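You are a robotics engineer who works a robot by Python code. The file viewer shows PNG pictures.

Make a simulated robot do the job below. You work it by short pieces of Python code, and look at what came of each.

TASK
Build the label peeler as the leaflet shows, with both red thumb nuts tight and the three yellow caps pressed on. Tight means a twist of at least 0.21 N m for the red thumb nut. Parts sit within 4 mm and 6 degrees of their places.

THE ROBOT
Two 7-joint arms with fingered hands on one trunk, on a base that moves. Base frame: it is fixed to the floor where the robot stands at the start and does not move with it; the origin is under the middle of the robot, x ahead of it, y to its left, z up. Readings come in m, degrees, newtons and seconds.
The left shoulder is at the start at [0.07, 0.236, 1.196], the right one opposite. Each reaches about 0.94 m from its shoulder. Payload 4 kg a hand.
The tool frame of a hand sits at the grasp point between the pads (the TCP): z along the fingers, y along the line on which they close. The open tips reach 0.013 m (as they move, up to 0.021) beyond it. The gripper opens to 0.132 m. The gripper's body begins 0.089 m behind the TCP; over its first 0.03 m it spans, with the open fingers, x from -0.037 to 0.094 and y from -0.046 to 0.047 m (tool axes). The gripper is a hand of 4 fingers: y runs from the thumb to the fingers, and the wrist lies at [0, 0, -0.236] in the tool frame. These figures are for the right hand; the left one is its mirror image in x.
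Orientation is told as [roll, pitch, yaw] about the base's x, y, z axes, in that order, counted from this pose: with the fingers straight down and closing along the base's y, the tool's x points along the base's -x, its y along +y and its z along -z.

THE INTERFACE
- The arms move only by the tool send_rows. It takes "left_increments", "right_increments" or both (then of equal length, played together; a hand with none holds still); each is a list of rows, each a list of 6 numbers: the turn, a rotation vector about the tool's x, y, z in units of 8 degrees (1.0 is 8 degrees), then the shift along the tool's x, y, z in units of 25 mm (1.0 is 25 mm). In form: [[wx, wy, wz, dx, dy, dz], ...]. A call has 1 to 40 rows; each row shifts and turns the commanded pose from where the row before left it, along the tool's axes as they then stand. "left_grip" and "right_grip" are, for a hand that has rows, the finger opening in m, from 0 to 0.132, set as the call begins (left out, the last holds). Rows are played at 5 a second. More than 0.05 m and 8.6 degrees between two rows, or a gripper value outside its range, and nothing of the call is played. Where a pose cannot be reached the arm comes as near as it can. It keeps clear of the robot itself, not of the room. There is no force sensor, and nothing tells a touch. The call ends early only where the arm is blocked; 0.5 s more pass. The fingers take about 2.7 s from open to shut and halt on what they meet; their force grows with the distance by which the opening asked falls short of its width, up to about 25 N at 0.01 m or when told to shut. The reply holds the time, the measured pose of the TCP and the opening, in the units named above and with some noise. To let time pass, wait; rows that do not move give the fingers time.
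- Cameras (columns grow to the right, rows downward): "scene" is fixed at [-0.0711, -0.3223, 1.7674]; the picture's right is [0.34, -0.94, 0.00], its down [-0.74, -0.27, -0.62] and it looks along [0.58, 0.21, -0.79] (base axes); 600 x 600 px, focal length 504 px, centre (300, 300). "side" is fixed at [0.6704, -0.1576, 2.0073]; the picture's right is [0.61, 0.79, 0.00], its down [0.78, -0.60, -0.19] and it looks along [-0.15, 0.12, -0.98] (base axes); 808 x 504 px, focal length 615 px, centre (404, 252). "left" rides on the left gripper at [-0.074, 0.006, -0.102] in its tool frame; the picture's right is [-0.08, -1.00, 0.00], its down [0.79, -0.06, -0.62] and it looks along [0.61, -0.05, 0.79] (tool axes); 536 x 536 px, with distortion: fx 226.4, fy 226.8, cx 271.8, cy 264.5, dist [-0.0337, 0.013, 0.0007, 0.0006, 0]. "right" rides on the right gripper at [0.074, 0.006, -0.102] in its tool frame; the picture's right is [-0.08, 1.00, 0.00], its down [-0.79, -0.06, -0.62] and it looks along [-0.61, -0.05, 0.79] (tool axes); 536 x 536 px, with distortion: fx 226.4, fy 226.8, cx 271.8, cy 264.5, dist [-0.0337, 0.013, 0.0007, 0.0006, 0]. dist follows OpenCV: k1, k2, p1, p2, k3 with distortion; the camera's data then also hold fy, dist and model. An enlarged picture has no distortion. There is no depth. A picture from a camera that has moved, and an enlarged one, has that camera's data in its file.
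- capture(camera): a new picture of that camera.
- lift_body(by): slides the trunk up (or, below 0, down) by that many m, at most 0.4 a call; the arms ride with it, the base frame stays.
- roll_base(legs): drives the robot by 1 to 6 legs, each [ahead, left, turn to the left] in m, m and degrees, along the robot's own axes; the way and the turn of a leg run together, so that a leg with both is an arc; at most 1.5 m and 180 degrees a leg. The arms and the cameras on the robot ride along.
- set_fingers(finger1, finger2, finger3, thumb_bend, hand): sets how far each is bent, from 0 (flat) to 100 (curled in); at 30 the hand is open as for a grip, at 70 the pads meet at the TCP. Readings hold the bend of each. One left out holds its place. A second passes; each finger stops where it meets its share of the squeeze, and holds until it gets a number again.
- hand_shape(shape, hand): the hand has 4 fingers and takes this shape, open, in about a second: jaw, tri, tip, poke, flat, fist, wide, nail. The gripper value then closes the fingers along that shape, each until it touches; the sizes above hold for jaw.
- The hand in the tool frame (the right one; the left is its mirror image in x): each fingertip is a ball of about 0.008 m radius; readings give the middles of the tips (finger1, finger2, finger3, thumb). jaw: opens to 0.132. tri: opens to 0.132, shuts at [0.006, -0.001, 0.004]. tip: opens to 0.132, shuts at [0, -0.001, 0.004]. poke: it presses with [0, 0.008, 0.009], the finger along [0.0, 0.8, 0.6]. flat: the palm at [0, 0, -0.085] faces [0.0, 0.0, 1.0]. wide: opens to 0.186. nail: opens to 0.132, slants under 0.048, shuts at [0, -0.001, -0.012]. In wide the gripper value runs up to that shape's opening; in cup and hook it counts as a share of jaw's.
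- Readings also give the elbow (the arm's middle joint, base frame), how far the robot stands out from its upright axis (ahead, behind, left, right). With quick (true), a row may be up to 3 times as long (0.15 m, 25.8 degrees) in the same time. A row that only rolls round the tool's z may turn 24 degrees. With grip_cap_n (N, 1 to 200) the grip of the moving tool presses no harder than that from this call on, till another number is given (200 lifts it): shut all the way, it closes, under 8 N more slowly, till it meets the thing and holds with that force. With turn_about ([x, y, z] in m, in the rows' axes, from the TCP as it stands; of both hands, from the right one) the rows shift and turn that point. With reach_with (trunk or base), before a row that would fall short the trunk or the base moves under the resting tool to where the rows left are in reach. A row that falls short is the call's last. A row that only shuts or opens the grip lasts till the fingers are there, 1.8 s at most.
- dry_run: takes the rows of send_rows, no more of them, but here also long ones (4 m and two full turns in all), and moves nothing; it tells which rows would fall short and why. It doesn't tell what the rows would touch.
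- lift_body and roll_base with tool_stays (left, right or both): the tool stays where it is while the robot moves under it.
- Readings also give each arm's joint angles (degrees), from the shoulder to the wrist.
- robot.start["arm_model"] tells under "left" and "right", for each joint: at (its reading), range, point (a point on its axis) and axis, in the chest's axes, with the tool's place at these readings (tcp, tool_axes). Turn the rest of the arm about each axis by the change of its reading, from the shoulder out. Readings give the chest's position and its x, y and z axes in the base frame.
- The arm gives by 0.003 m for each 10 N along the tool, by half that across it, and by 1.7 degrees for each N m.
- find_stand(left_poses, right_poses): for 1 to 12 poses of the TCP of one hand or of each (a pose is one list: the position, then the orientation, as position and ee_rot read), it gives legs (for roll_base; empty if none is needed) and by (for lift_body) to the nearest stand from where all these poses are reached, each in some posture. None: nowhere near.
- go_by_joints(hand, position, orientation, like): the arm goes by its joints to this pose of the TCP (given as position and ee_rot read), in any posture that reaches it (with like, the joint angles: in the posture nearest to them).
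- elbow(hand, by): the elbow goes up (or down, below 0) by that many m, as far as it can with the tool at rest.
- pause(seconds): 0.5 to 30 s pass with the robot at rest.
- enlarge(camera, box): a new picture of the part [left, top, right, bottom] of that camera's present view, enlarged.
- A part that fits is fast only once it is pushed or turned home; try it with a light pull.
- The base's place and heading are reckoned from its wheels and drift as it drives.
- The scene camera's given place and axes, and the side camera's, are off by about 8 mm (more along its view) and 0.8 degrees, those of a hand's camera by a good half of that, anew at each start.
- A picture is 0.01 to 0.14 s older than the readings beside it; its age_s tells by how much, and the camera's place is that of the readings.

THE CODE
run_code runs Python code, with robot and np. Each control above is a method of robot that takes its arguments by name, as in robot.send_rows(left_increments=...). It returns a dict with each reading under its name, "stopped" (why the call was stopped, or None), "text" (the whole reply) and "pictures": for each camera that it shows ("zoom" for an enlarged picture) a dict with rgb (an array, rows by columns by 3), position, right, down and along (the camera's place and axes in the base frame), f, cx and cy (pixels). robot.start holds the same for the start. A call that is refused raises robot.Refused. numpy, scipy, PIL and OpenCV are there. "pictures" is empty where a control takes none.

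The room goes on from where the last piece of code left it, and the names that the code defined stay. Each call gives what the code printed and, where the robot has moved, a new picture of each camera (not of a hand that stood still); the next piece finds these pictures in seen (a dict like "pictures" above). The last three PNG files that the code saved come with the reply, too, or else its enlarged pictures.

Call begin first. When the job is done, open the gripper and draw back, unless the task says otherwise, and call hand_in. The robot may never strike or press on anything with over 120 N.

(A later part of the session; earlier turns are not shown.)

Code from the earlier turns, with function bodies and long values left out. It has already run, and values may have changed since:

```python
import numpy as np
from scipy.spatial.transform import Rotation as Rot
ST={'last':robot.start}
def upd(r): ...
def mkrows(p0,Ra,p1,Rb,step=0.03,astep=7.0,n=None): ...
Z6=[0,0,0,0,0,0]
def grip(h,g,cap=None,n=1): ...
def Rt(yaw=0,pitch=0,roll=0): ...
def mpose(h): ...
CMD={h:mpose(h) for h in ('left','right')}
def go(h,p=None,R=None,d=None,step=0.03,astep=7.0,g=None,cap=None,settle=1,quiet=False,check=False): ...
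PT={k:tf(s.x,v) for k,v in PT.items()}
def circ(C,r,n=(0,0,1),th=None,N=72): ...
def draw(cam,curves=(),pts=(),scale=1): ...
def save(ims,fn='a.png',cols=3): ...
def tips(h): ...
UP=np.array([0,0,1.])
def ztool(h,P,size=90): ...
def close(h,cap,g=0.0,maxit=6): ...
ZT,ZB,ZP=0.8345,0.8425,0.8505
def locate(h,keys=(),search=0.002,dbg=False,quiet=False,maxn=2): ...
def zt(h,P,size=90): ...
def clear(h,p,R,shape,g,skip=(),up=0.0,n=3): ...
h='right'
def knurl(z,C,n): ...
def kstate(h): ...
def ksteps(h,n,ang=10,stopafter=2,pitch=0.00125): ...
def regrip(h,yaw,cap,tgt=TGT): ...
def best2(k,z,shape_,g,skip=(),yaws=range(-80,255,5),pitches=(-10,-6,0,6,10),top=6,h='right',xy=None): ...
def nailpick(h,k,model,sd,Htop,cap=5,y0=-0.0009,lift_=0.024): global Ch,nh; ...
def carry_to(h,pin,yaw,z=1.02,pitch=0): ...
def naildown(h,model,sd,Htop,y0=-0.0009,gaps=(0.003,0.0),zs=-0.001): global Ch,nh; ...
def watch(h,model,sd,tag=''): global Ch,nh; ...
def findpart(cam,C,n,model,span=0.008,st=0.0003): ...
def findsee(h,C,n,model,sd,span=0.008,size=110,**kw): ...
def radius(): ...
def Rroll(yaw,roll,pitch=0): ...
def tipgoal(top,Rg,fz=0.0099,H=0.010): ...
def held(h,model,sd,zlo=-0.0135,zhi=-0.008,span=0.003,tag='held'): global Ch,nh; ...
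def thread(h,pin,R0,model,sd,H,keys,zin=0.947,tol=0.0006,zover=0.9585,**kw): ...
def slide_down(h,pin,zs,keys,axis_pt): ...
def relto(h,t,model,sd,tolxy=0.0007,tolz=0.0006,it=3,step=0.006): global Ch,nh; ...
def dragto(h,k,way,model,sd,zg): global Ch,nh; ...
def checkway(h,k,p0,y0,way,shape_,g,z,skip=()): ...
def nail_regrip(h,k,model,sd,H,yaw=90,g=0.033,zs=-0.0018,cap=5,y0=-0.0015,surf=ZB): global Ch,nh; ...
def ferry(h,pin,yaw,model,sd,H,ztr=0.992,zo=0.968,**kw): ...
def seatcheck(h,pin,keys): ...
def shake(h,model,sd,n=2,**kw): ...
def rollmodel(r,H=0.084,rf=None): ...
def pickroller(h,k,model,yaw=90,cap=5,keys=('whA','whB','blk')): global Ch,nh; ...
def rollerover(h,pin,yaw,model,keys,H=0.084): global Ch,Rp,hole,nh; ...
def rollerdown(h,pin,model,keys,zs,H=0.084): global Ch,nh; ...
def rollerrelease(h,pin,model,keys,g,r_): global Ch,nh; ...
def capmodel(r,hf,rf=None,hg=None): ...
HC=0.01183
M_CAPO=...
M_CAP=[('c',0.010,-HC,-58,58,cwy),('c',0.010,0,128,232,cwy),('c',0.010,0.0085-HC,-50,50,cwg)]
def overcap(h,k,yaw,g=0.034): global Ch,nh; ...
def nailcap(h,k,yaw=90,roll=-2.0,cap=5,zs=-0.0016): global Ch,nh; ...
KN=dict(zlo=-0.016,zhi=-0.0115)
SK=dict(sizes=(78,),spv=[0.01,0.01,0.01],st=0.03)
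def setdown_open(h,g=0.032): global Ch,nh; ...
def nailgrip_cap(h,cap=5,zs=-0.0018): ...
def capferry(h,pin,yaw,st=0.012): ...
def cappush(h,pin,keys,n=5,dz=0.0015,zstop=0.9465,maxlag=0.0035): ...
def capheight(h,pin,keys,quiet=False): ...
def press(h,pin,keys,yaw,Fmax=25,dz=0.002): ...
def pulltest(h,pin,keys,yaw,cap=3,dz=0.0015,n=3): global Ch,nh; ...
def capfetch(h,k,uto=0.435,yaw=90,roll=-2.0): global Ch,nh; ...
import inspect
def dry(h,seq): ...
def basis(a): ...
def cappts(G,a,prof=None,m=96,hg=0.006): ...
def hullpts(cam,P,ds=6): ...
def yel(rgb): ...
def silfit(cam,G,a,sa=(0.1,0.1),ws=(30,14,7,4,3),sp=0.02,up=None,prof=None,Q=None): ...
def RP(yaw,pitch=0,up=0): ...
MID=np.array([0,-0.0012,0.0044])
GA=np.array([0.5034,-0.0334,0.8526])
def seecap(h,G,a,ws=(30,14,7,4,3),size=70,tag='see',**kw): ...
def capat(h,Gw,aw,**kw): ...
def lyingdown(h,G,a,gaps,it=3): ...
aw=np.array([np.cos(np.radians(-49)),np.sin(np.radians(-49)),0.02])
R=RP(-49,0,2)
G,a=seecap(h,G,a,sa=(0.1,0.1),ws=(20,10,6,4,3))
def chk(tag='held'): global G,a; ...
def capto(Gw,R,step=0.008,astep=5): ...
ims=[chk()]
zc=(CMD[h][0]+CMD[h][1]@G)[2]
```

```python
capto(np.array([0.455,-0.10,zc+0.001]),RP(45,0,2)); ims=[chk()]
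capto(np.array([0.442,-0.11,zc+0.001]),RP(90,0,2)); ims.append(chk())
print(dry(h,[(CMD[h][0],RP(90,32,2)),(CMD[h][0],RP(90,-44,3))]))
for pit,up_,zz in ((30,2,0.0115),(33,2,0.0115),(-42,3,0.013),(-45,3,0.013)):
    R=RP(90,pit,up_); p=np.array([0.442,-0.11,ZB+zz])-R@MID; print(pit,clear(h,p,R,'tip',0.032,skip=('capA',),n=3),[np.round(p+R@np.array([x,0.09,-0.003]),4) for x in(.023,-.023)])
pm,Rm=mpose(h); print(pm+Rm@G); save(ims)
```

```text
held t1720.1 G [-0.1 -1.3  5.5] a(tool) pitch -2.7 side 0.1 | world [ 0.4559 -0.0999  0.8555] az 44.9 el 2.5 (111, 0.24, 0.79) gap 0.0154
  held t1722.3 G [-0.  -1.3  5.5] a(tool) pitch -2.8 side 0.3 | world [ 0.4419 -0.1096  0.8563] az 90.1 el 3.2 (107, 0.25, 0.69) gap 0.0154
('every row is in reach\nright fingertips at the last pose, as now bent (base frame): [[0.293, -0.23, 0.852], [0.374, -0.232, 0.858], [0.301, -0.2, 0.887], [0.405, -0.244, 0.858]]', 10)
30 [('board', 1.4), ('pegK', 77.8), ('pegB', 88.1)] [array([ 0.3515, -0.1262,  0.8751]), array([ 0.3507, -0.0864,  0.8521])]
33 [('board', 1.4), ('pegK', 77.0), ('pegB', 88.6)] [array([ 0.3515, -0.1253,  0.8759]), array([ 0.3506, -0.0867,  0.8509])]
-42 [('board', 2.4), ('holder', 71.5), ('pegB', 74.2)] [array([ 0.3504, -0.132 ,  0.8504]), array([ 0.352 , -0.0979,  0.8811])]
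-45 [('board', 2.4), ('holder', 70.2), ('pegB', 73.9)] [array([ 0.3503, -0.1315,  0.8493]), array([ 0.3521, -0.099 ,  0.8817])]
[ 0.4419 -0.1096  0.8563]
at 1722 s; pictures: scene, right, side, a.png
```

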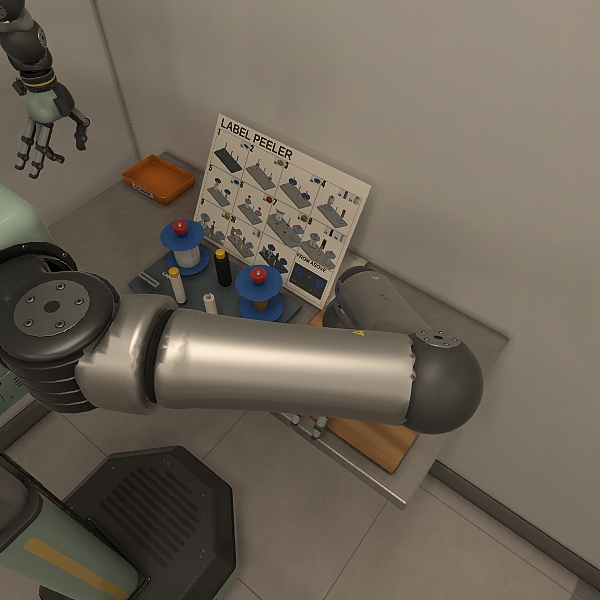

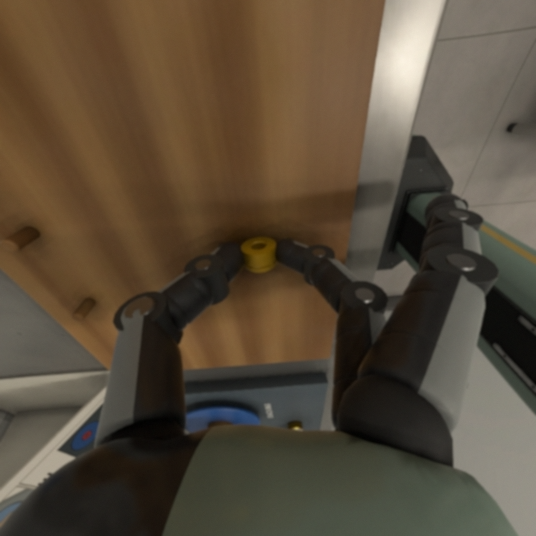

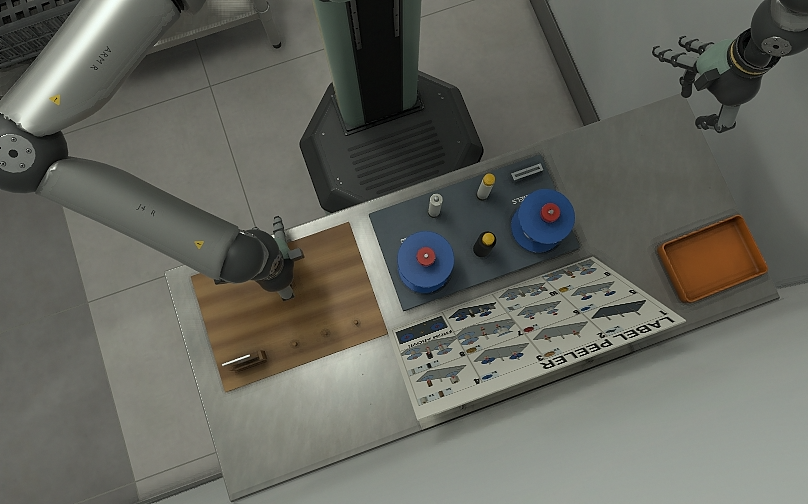

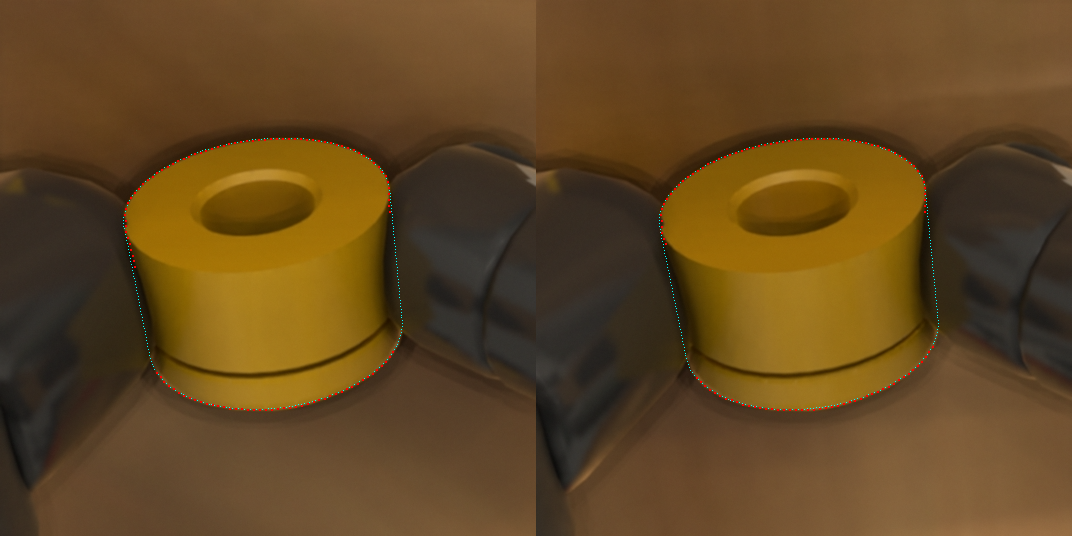

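```python
go(h,d=[0,0,-0.0033],settle=1,quiet=True); chk()
grip(h,0.032,cap=5); grip(h,0.032,n=2); G,a=seecap(h,G,a,sa=(0.05,0.05)); ims=[ST['im']]
pm,Rm=mpose(h); Gw=pm+Rm@G; aw=Rm@a; az=np.degrees(np.arctan2(aw[1],aw[0]))
go(h,d=[0,0,0.006],settle=0,quiet=True)
R=RP(az,31,1.5); go(h,Gw+[0,0,0.007]-R@MID,R,astep=6,settle=2)
G,a=capat(h,Gw,aw,sa=(0.05,0.05)); ims.append(ST['im'])
G,a=lyingdown(h,G,a,(0.003,0.001)); ims.append(ST['im']); save(ims)
```

```text
held t1722.8 G [-0.1 -1.2  5.4] a(tool) pitch -3.0 side 0.3 | world [ 0.4426 -0.111   0.8524] az 90.1 el 3.5 (109, 0.26, 0.79) gap 0.0154
  see t1725.3 G [0.1 1.2 6.6] a(tool) pitch -3.7 side 0.8 | world [ 0.4411 -0.1092  0.8515] az 91.1 el 4.0 (150, 0.27, 0.88) gap 0.0336
right t1727.8 cmd [ 0.4399 -0.1069  0.8623] err mm [-0.   0.1 -1.2] deg [0.2 0.2 0.1] gap 0.0301 q [88, 31, -132, 108, -80, -20, -10]
  see t1727.8 G [-1.9 -1.1  8.8] a(tool) pitch -37.1 side 0.2 | world [ 0.4408 -0.1097  0.8526] az 91.2 el 6.2 (134, 0.28, 1.06) gap 0.0301
  see t1728.5 G [-1.3 -1.3  7.6] a(tool) pitch -37.0 side 0.1 | world [ 0.4404 -0.1094  0.8529] az 91.2 el 6.2 (135, 0.3, 1.08) gap 0.0301
 gap 0.003 err [ 0.2 -0.   0.7] mpose-cmd [-0.5  1.  -0.3] [[0.0231, 0.1026, -0.012], [0.0005, 0.0226, 0.005], [-0.023, 0.1021, -0.012], [0.0, -0.0263, 0.0035]]
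  see t1729.3 G [-1.  -0.5  7.2] a(tool) pitch -37.2 side 0.1 | world [ 0.4409 -0.1102  0.8518] az 91.2 el 6.3 (135, 0.28, 1.07) gap 0.0302
  see t1730.1 G [-0.9 -0.8  6.8] a(tool) pitch -37.2 side 0.1 | world [ 0.4409 -0.1102  0.8518] az 91.2 el 6.1 (134, 0.29, 1.01) gap 0.0316
  see t1730.8 G [-1.  -0.8  6.8] a(tool) pitch -37.1 side 0.1 | world [ 0.441  -0.1102  0.8518] az 91.1 el 6.1 (134, 0.3, 1.04) gap 0.0314
 gap 0.001 err [-0.4  0.4  1.6] mpose-cmd [1.2 1.1 1.8] [[0.0231, 0.1026, -0.012], [0.0005, 0.0226, 0.005], [-0.023, 0.1021, -0.012], [0.0003, -0.0252, 0.0023]]
at 1731 s; pictures: scene, right, side, a.png
```

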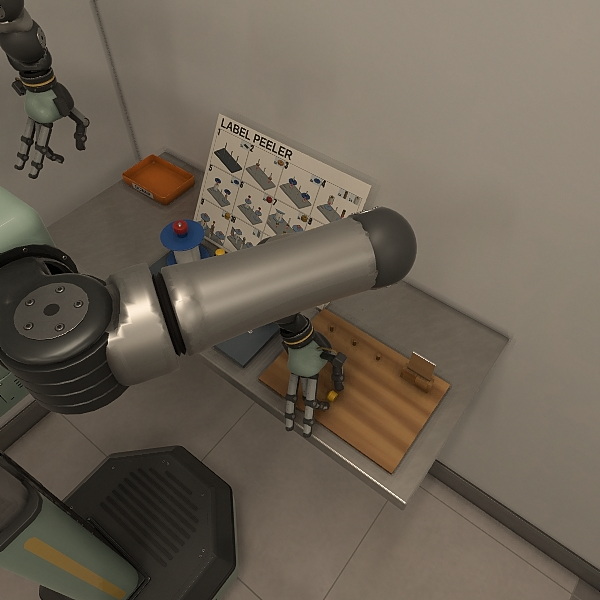

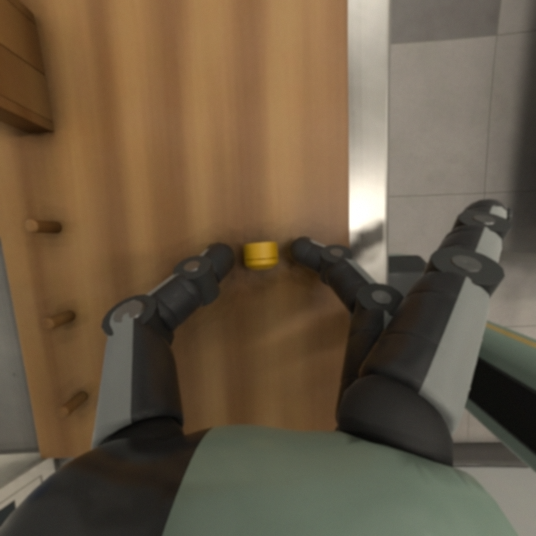

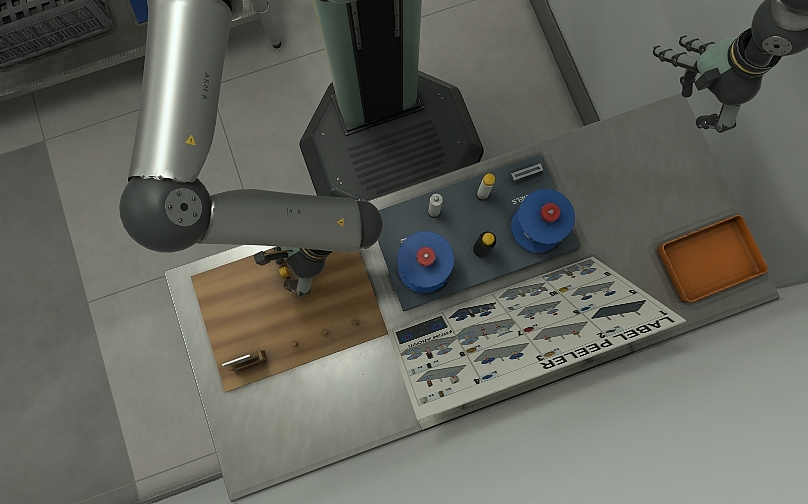

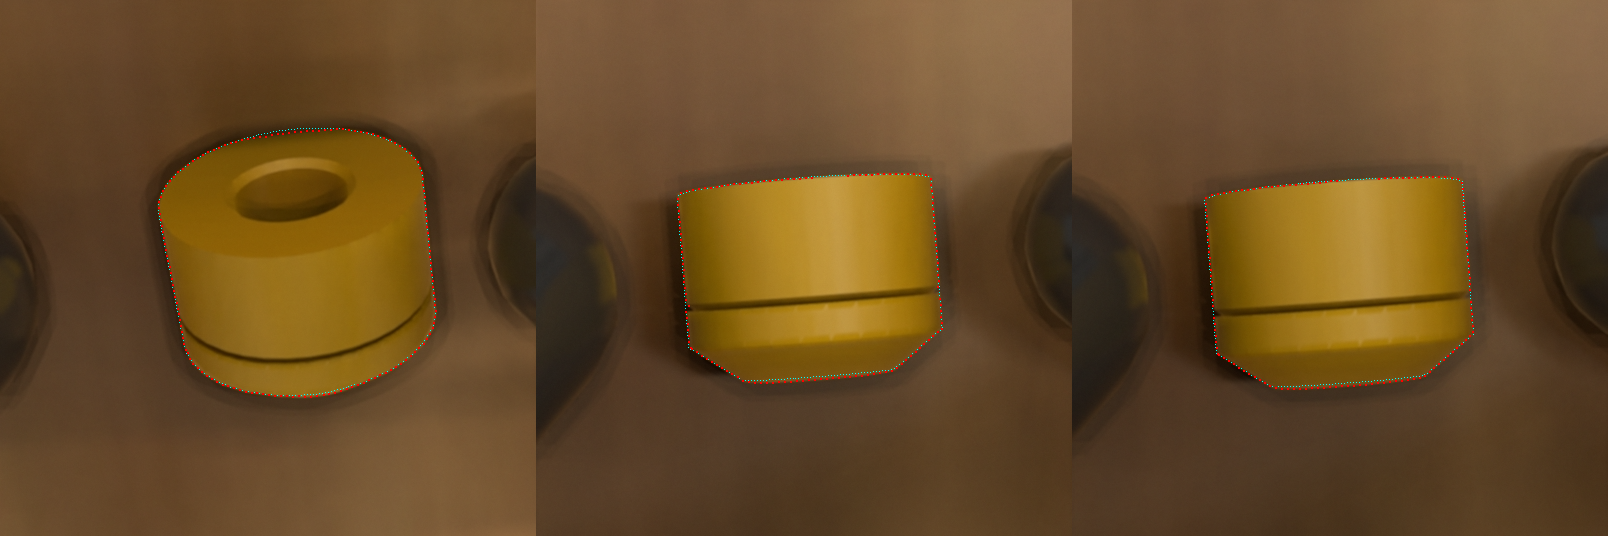

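```python
pm,Rm=mpose(h); Gw=pm+Rm@G; aw=Rm@a
R=RP(az,31,-0.5); M0=CMD[h][0]+CMD[h][1]@MID
go(h,M0+[0,0,0.0016]-R@MID,R,settle=2); G,a=capat(h,Gw,aw,sa=(0.05,0.05)); print(tips(h)[[1,3]])
close(h,3); G,a=seecap(h,G,a,sa=(0.1,0.1),ws=(20,10,6,4,3)); ims=[ST['im']]; print(np.round((mpose(h)[0]-CMD[h][0])*1e3,1))
go(h,d=[0,0,0.004],settle=1,quiet=True); ims.append(chk()); grip(h,0,n=6); ims.append(chk()); save(ims); print(tips(h)[[1,3]])
```

```text
right t1731.6 cmd [ 0.439  -0.1086  0.8579] err mm [-0.7  2.   1.2] deg [-0. -0.  0.] gap 0.0309 q [90, 30, -134, 110, -79, -22, -7]
  see t1731.6 G [-0.4 -1.8  6.4] a(tool) pitch -36.8 side -0.0 | world [ 0.4402 -0.1096  0.8534] az 91.2 el 5.8 (136, 0.43, 1.06) gap 0.0309
[[-0.0003  0.0239  0.0049]
 [ 0.0002 -0.0258  0.0048]]
  closed after 4 gap 0.0155 [[0.0221, 0.0958, -0.0071], [0.0002, 0.014, 0.0047], [-0.0231, 0.0913, -0.0045], [0.0005, -0.017, 0.004]]
  see t1734.7 G [ 0.2 -1.7  4.5] a(tool) pitch -36.4 side 1.4 | world [ 0.4424 -0.112   0.854 ] az 92.8 el 5.5 (73, 0.42, 1.29) gap 0.0155
[ 1.7 -0.8 -0.2]
  held t1735.2 G [ 0.  -1.1  4.7] a(tool) pitch -36.9 side 1.3 | world [ 0.4412 -0.1104  0.8565] az 92.6 el 6.2 (75, 0.4, 1.48) gap 0.0155
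  held t1736.5 G [-5.  -1.  11.1] a(tool) pitch -42.4 side 2.2 | world [ 0.4411 -0.1093  0.8485] az 93.6 el 11.5 (91, 0.59, 1.55) gap 0.0155
Traceback (most recent call last):
  File "code180", line 5, in <module>
    go(h,d=[0,0,0.004],settle=1,quiet=True); ims.append(chk()); grip(h,0,n=6); ims.append(chk()); save(ims); print(tips(h)[[1,3]])
                                                                                          ~~~^^
  File "code177", line 5, in chk
    if bad: save([ST['im']]); raise RuntimeError('moved')
                              ^^^^^^^^^^^^^^^^^^^^^^^^^^^
RuntimeError: moved
at 1737 s; pictures: scene, right, side, a.png
```

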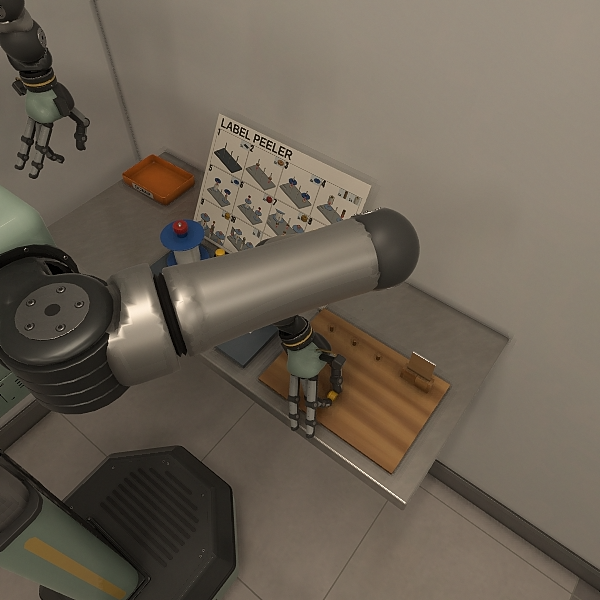

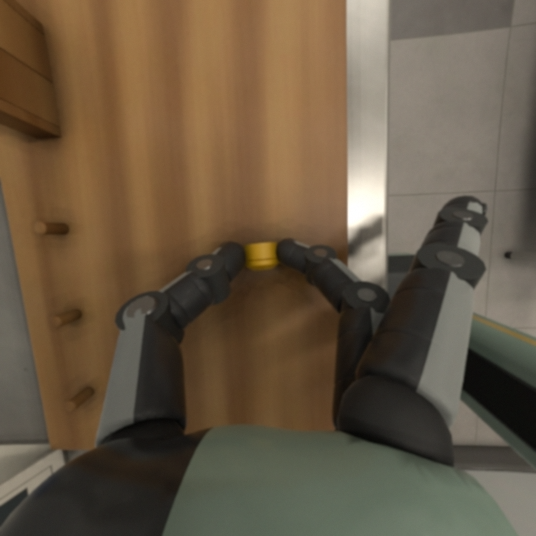

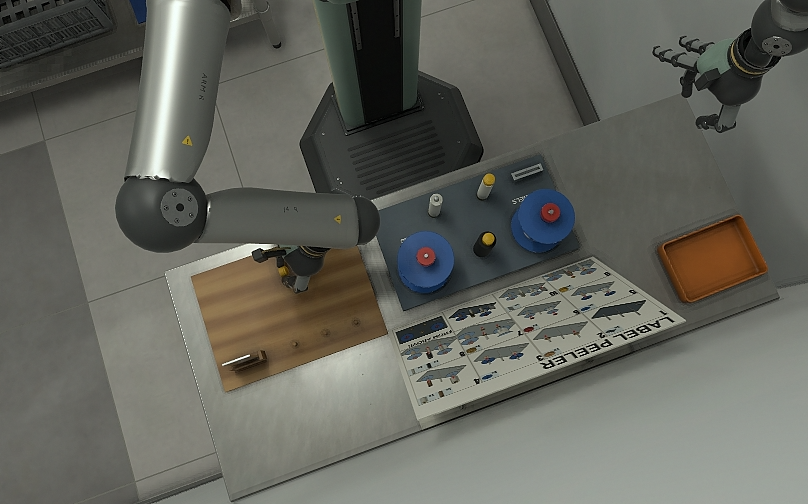

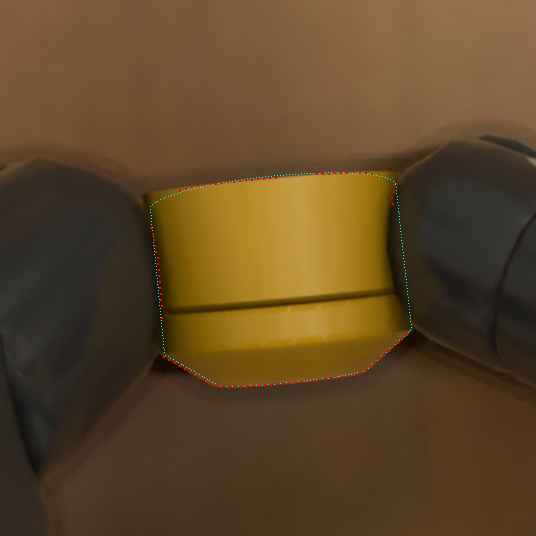

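```python
src=inspect.getsource(silfit).replace("        wt=np.ones(ok.sum())","        if ST.get('noside'): ok&=np.abs(nr[:,0])<0.85\n        wt=np.ones(ok.sum())")
exec(src)
def chk(tag='held'):
    global G,a
    if ST['last'][h+'_finger_gap']<0.008: print('LOST',ST['last'][h+'_finger_gap']); raise RuntimeError('lost')
    ST['noside']=True
    try: G1,a1=seecap(h,G,a,sa=(0.03,0.03),ws=(16,10,6,4,3),tag=tag,sp=0.0005)
    finally: ST['noside']=False
    bad=np.linalg.norm(G1-MID)>0.0045; G,a=G1,a1
    if bad: save([ST['im']]); raise RuntimeError('moved')
    return ST['im']
G=np.array([-0.0006,-0.0011,0.0054]); a=np.array([-np.cos(np.radians(33)),0.02,-np.sin(np.radians(33))])
ims=[chk()]
Gc=CMD[h][0]+CMD[h][1]@G; print(Gc)
Gc[2]=0.8585
capto(Gc,RP(90,0,0),astep=5); ims.append(chk())
capto(Gc,RP(90,-25,1),astep=5); ims.append(chk()); save(ims)
```

```text
held t1736.5 G [ 0.4 -0.4  4.7] a(tool) pitch -35.0 side 0.9 | world [ 0.4405 -0.1106  0.8568] az 92.1 el 4.1 (83, 0.31, 0.47) gap 0.0155
[ 0.4394 -0.1114  0.8581]
  held t1738.3 G [ 0.2 -0.3  4.8] a(tool) pitch -35.0 side 0.8 | world [ 0.4394 -0.112   0.8577] az 91.1 el 35.4 (69, 0.06, 0.35) gap 0.0155
  held t1739.9 G [ 0.1 -0.3  4.8] a(tool) pitch -35.1 side 0.8 | world [ 0.4405 -0.1124  0.8568] az 89.1 el 60.5 (37, 0.05, 0.42) gap 0.0154
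at 1740 s; pictures: scene, right, side, a.png
```

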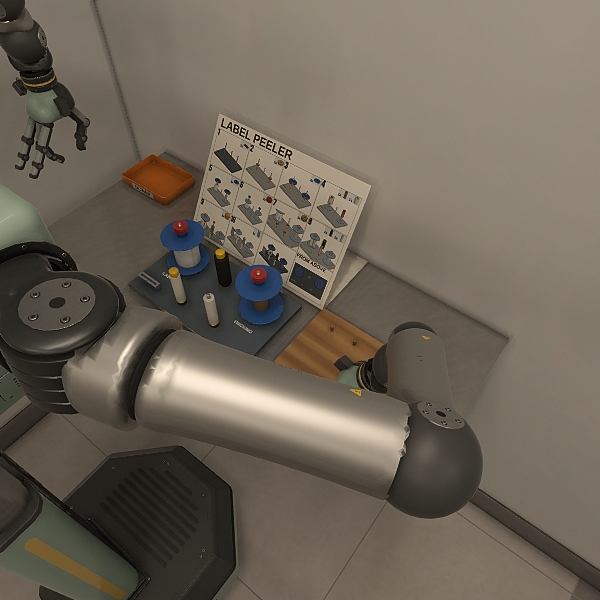

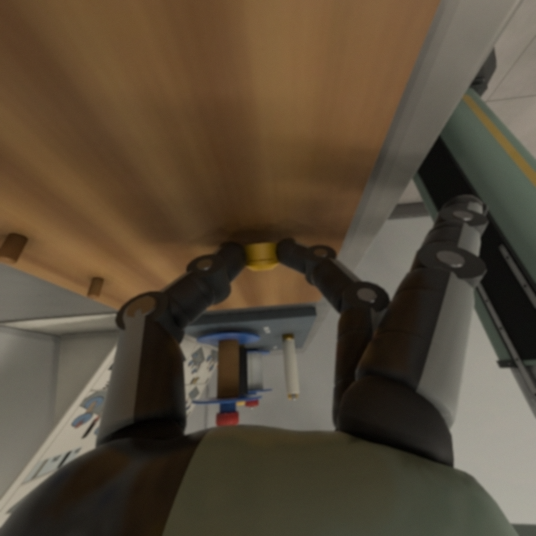

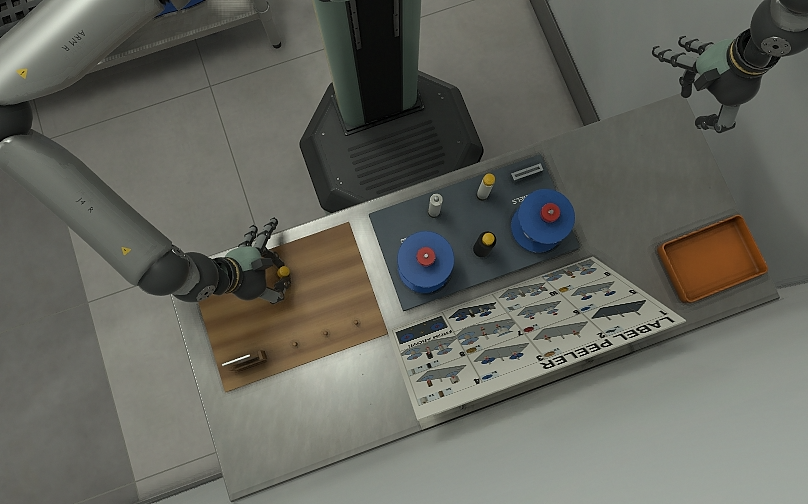

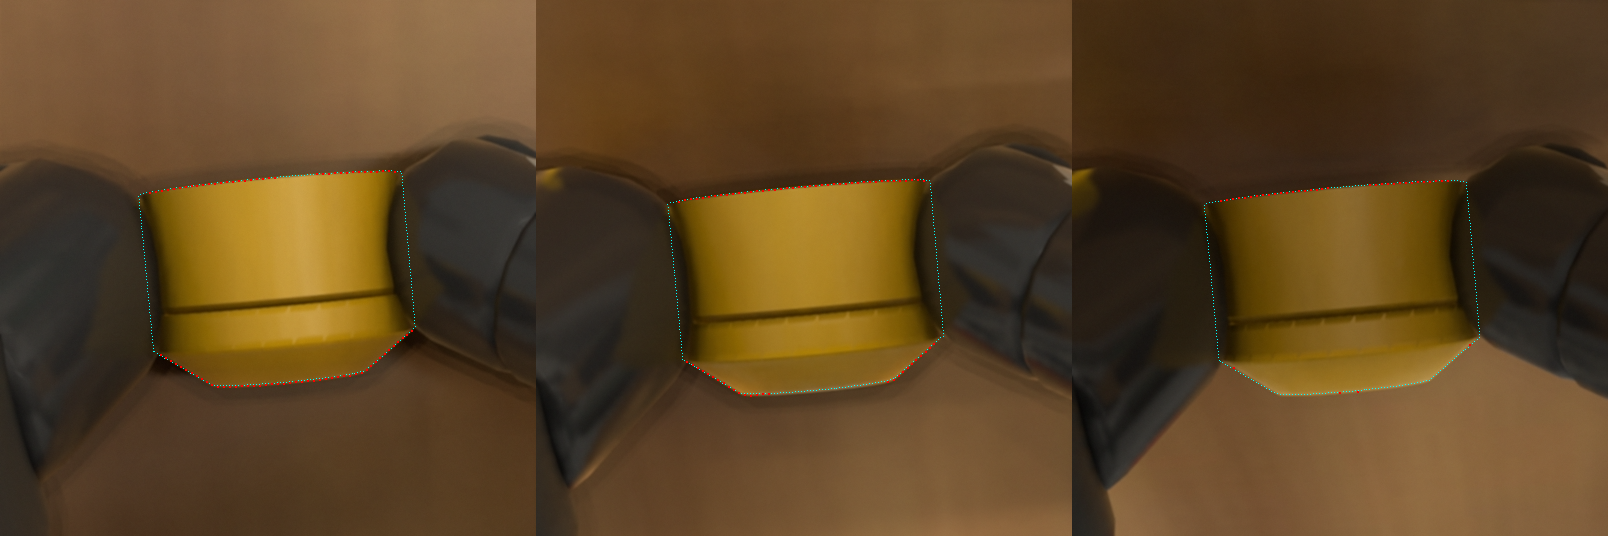

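```python
capto(Gc,RP(90,-39,1),astep=5); ims=[chk()]
pm,Rm=mpose(h); zb=(pm+Rm@MID)[2]; print(zb, clear(h,pm,Rm,'tip',0.032,skip=('capA',),n=3))
go(h,d=[0,0,ZB+0.0118-zb],step=0.003,settle=2); ims.append(chk()); print(tips(h)[[1,3]])
pm,Rm=mpose(h); Gw=pm+Rm@G
grip(h,0.030,cap=5); grip(h,0.030,n=3)
z=ztool(h,G,70); ims.append(z['rgb']); save(ims)
```

```text
held t1740.8 G [-0.  -0.3  4.9] a(tool) pitch -35.4 side 0.9 | world [ 0.4405 -0.1116  0.8568] az 88.9 el 74.7 (40, 0.03, 0.15) gap 0.0154
0.8570705023311839 [('board', 4.7), ('holder', 73.9), ('pegB', 77.7)]
right t1741.5 cmd [ 0.4392 -0.1143  0.8596] err mm [ 0.4 -0.9 -0.8] deg [ 0.3  0.1 -0.1] gap 0.0155 q [77, 74, -119, 93, -37, 32, -70]
  held t1741.5 G [-0.1 -0.5  4.8] a(tool) pitch -35.5 side 1.2 | world [ 0.44   -0.1121  0.8551] az 90.4 el 74.8 (40, 0.03, 0.15) gap 0.0155
[[ 0.0002  0.014   0.0047]
 [ 0.0005 -0.017   0.004 ]]
at 1744 s; pictures: scene, right, side, a.png
```

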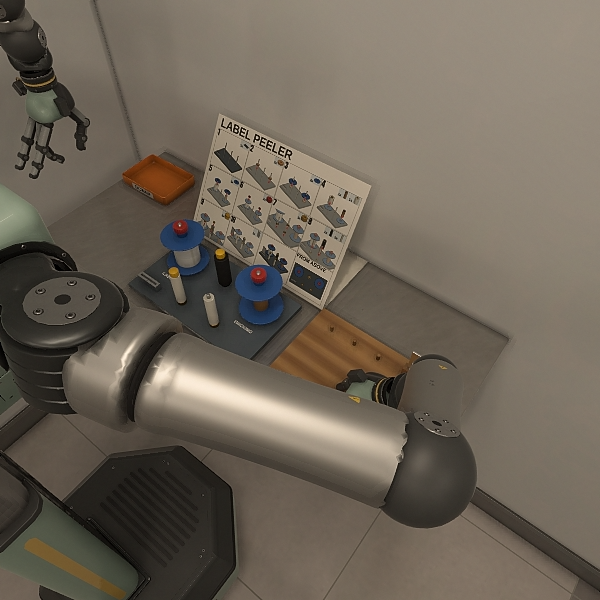

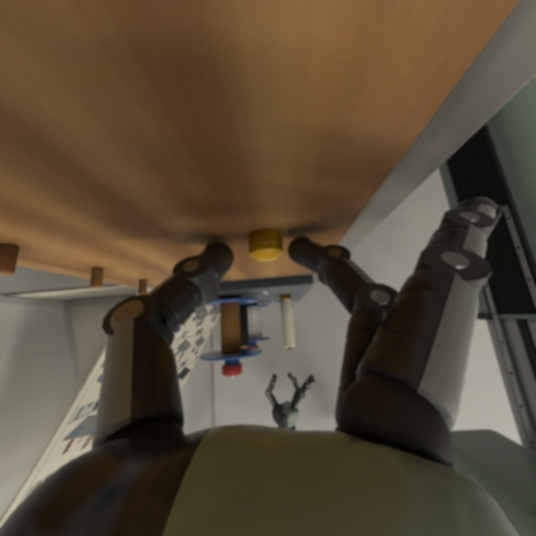

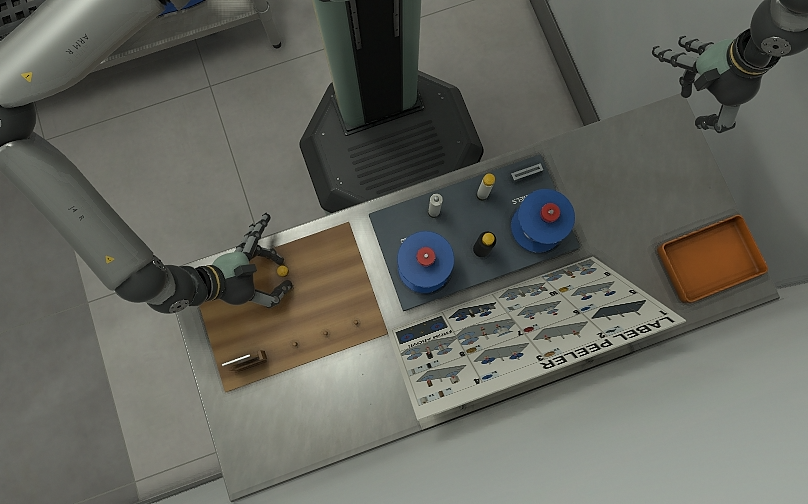

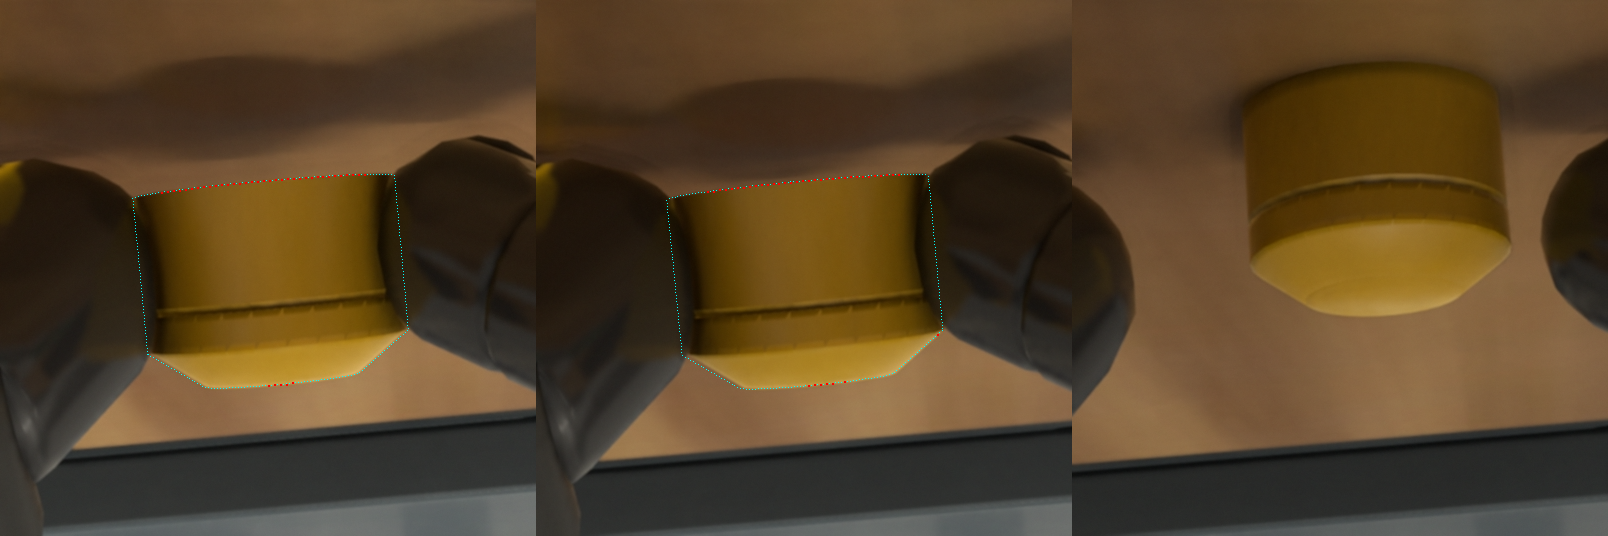

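```python
grip(h,0.04,cap=5)
go(h,d=[0,0,0.02],step=0.008,settle=0,quiet=True)
go(h,[0.438,-0.113,0.905],Rroll(90,-2),settle=2)
pm,Rm=mpose(h); C,n=findsee(h,Rm.T@(np.array([0.437,-0.114,ZB+HC])-pm),Rm.T@UP,M_CAPO,dict(SK,st=0.003),span=0.008,size=90,fn=None)
print(pm+Rm@C); PT['capA']=np.r_[(pm+Rm@C)[:2],ZB+HC]; save(ST['ims'][:1])
```

```text
right t1747.7 cmd [ 0.438 -0.113  0.905] err mm [-1.4 -0.8 -2.9] deg [ 0.2  0.2 -0.1] gap 0.0396 q [91, 66, -118, 116, -67, -9, -43]
  part C [-2.32 -1.82 44.57] n [-0.0035  0.038  -0.9993] inl [0.0, 0.0, 0.7, 1.0, 1.0] rms 0.36 sd [0.11 0.03 0.25] [0.17 0.15]
[ 0.4367 -0.1113  0.8575]
at 1748 s; pictures: scene, right, side, a.png
```

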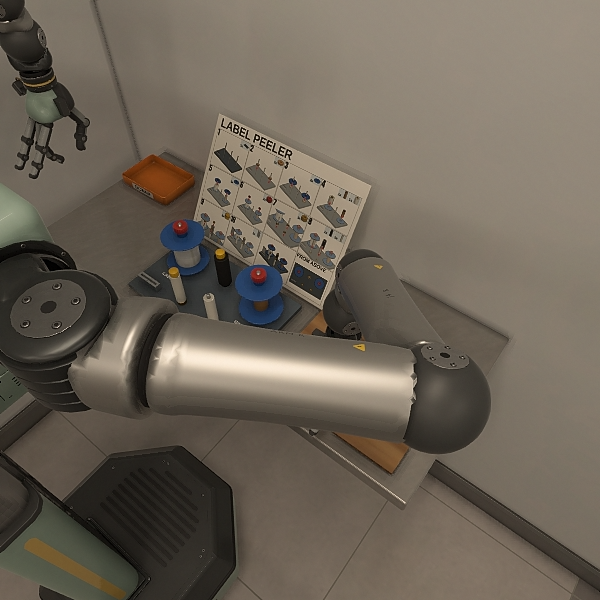

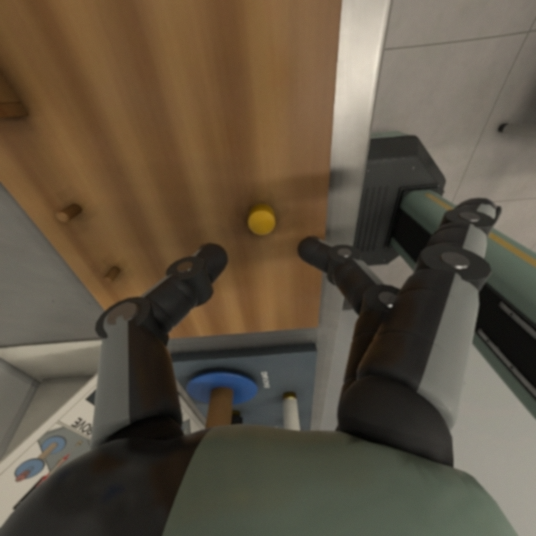

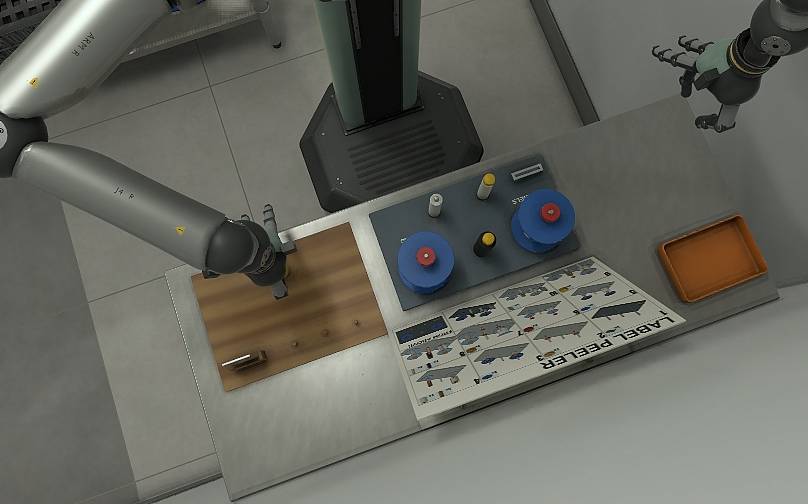

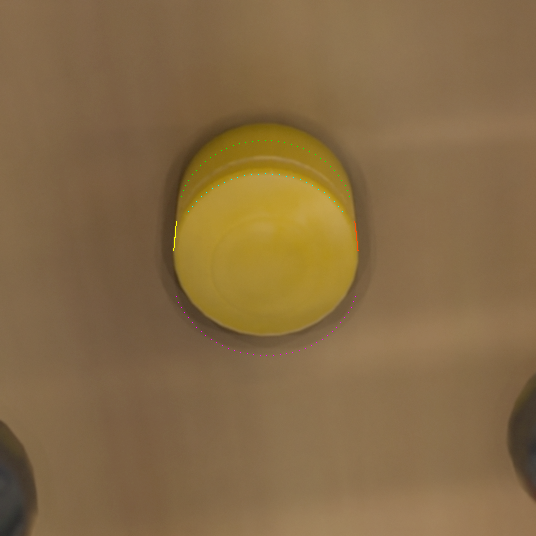

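```python
G,a=capat(h,np.array([0.4367,-0.1113,ZB+0.006]),UP,sa=(0.005,0.005)); im=ST['im']
pm,Rm=mpose(h); Gw=pm+Rm@G; PT['capA']=np.r_[Gw[:2],ZB+HC]; print(PT['capA'])
assert abs(Gw[2]-ZB-0.006)<0.003
ims=capfetch(h,'capA'); save([im]+ims,cols=4)
```

```text
see t1747.7 G [-2.2 -2.3 54.9] a(tool) pitch -89.8 side 2.1 | world [ 0.4368 -0.1113  0.8471] az -6.8 el 89.9 (118, 0.24, 0.27) gap 0.0396
[ 0.4368 -0.1113  0.8543]
clear [('pegB', 70.9), ('pegK', 76.7)]
  part C [ 0.7  -2.91 12.2 ] n [-0.0029  0.0374 -0.9993] inl [1.0, 1.0, 0.96, 1.0, 1.0] rms 0.20 sd [0.05 0.02 0.09] [0.13 0.13]
  relto [ 0.  -1.6 -2.8] got [-0.7 -1.3 -2.5] mpose-cmd [-0.4 -0.2  0.6]
 gap 0.003 target [-0.  -1.4 -9.9] got [  0.4  -1.  -10.2] mpose-cmd [-1.2 -0.9  1. ] [[0.0005, 0.0242, -0.0102], [-0.0003, -0.0253, -0.013]]
 gap 0.0 target [ -0.   -1.2 -13.7] got [  0.1  -1.1 -13.4] mpose-cmd [0.7 0.4 0.9] [[0.0005, 0.0242, -0.0102], [-0.0003, -0.0253, -0.013]]
  closed after 3 gap 0.0146 [[0.0232, 0.0913, -0.0032], [-0.0004, 0.0138, -0.0112], [-0.0236, 0.0918, -0.003], [0.0005, -0.0197, -0.0136]]
  held t1760.8 C [  0.03  -1.67 -13.67] tilt [-0.21  1.52] gap 0.0146
  held t1761.3 C [  0.16  -1.64 -13.86] tilt [-0.31  1.44] gap 0.0146
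at 1761 s; pictures: scene, right, side
```

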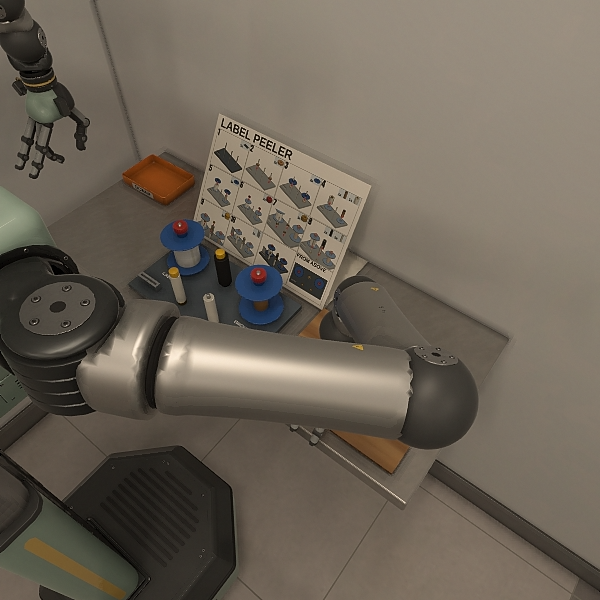

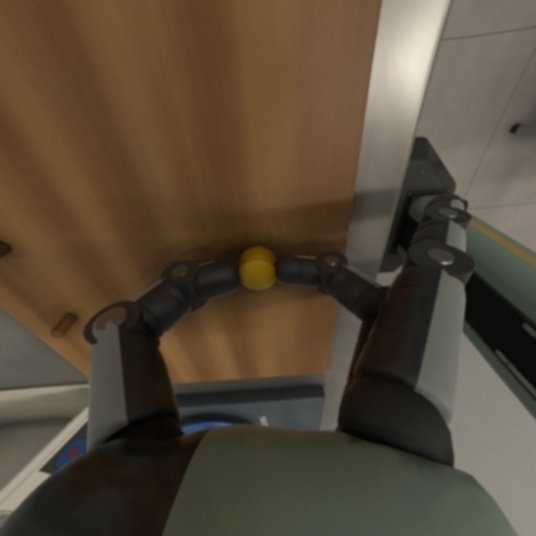

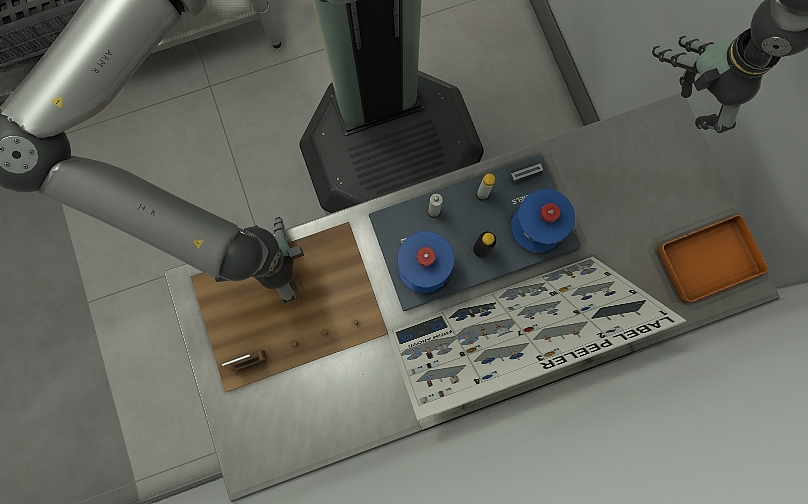

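```python
for yw in (70,80,90,100,110,120):
    R=Rt(yw); print(yw,clear(h,np.r_[PT['pinR'][:2],0.947],R,'nail',0.032,skip=('pinR','rolpinR'),up=0.05,n=2),clear(h,np.r_[PT['pinR'][:2],0.9605],R,'tip',0.034,skip=('pinR','rolpinR'),up=0.05,n=2))
Rg=capferry(h,'pinR',100)
for k in (['pinR'],[]):
    p,R=locate(h,k,quiet=True); print(k,np.round(p,4),ST['nob'],np.round((p-CMD[h][0])*1e3,1))
im=held(h,M_CAP,SK,**KN); save([im])
```

```text
70 [('uRf', 11.7), ('redA', 27.6)] [('uRf', 25.7), ('redA', 41.3)]
80 [('uRf', 14.1), ('redA', 32.9)] [('uRf', 27.2), ('redA', 44.7)]
90 [('uRf', 18.2), ('redA', 40.6)] [('uRf', 29.7), ('redA', 49.8)]
100 [('uRf', 23.7), ('redA', 49.3)] [('uRf', 32.8), ('redA', 55.9)]
110 [('uRf', 30.2), ('cappinB', 46.1)] [('uRf', 36.6), ('cappinB', 60.4)]
120 [('uRf', 37.4), ('cappinB', 44.6)] [('uRf', 40.8), ('cappinB', 59.4)]
  held t1765.4 C [ -0.03  -1.63 -14.  ] tilt [-2.59  1.43] gap 0.0146
  held t1768.0 C [ -0.08  -1.67 -14.  ] tilt [-2.6   1.16] gap 0.0146
clear [('uRf', 23.9), ('redA', 48.2)]
Traceback (most recent call last):
  File "code185", line 5, in <module>
    p,R=locate(h,k,quiet=True); print(k,np.round(p,4),ST['nob'],np.round((p-CMD[h][0])*1e3,1))
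        ~~~~~~^^^^^^^^^^^^^^^^
  File "code58", line 29, in locate
    F=fitc(z,PT[k],r_,cw,search=0.001 if npatch>5 else 0.0035,w0=0.0005,freer=k not in PINS,thr=0.5)
  File "code17", line 41, in fitc
    C=np.array(C,float);a,b=basis(n); th=np.linspace(0,2*np.pi,72,endpoint=False) if th is None else th
                            ~~~~~^^^
  File "code171", line 6, in basis
    e1=np.cross(a,[0,1,0]) if abs(a[1])<0.9 else np.cross(a,[1,0,0]); e1/=np.linalg.norm(e1); return e1,np.cross(a,e1)
                                                                      ^^^^^^^^^^^^^^^^^^^^^^
numpy._core._exceptions._UFuncOutputCastingError: Cannot cast ufunc 'divide' output from dtype('float64') to dtype('int64') with casting rule 'same_kind'
at 1775 s; pictures: scene, right, side, 5448_zoom.png, 5451_zoom.png, 5457_zoom.png
```

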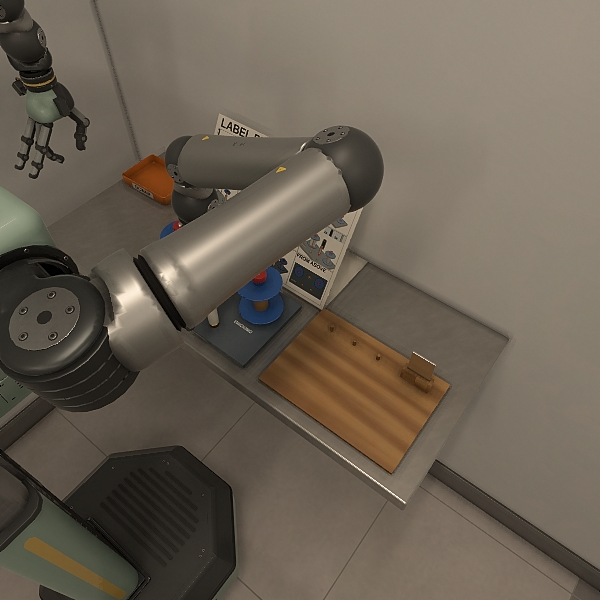

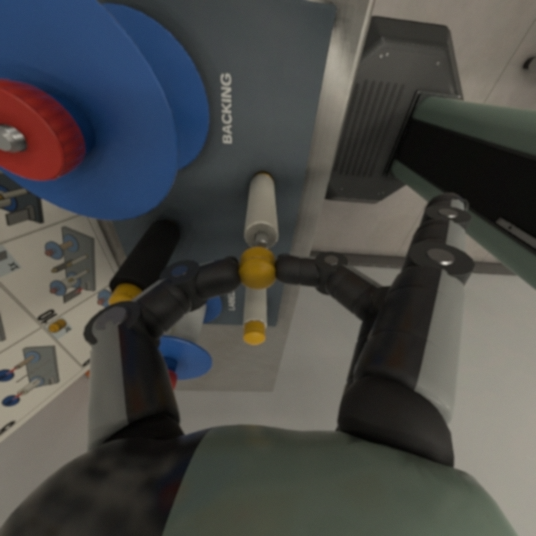

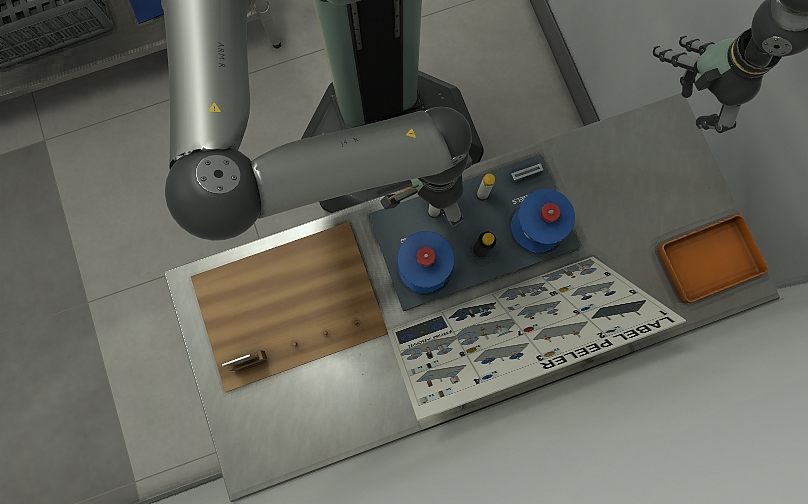

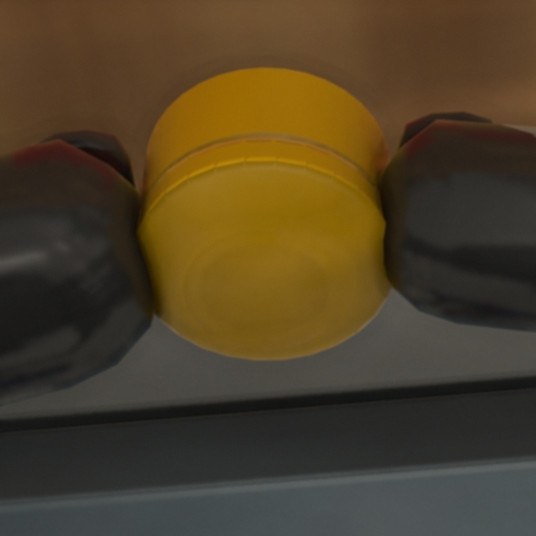

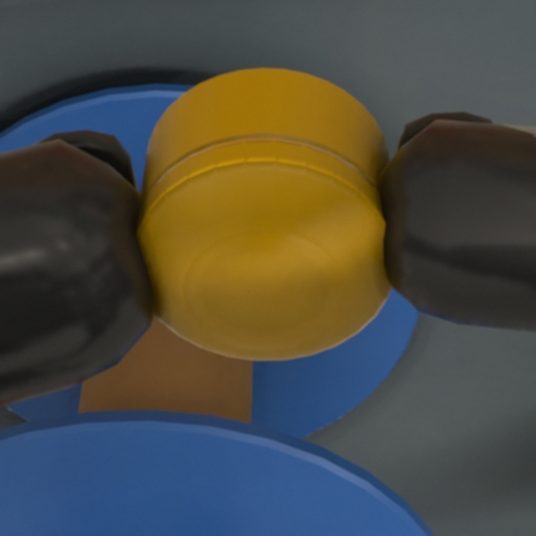

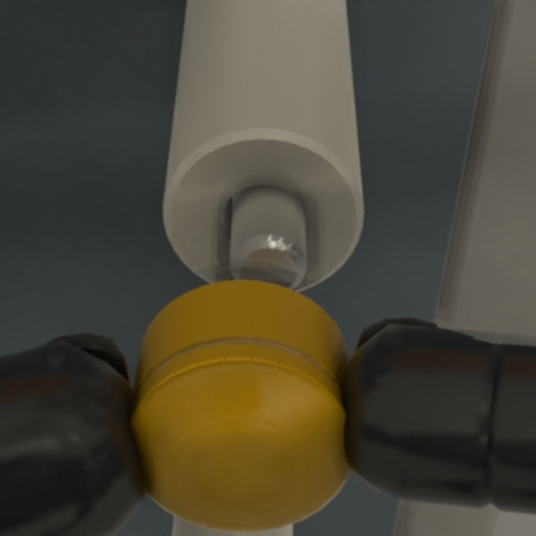

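```python
import linecache
def basis(n):
    n=np.array(n,float);n=n/np.linalg.norm(n); a=np.array([1.,0,0]) if abs(n[0])<.9 else np.array([0,1.,0])
    a=a-n*(a@n);a/=np.linalg.norm(a);return a,np.cross(n,a)
for k in (['pinR'],[],[]):
    p,R=locate(h,k,quiet=True); print(k,np.round(p,4),ST['nob'],np.round((p-CMD[h][0])*1e3,1),np.round((mpose(h)[0]-CMD[h][0])*1e3,1))
im=held(h,M_CAP,SK,**KN)
z=zt(h,PT['pinR'],70); save([im,draw(z,[circ(PT['pinR'],0.004),circ(np.r_[PT['pinR'][:2],0.9445],0.011)])])
```

```text
['pinR'] [0.4309 0.1981 0.9676] (7, 0) [ 2.2 -0.3  0.6] [ 1.8 -0.5  1.6]
[] [0.4309 0.1981 0.9676] (7, 0) [ 2.2 -0.3  0.6] [ 1.8 -0.5  1.6]
[] [0.4309 0.1981 0.9676] (7, 0) [ 2.2 -0.3  0.6] [ 1.8 -0.5  1.6]
  held t1774.7 C [ -0.02  -1.67 -14.1 ] tilt [-2.74  1.44] gap 0.0146
at 1775 s; pictures: a.png
```

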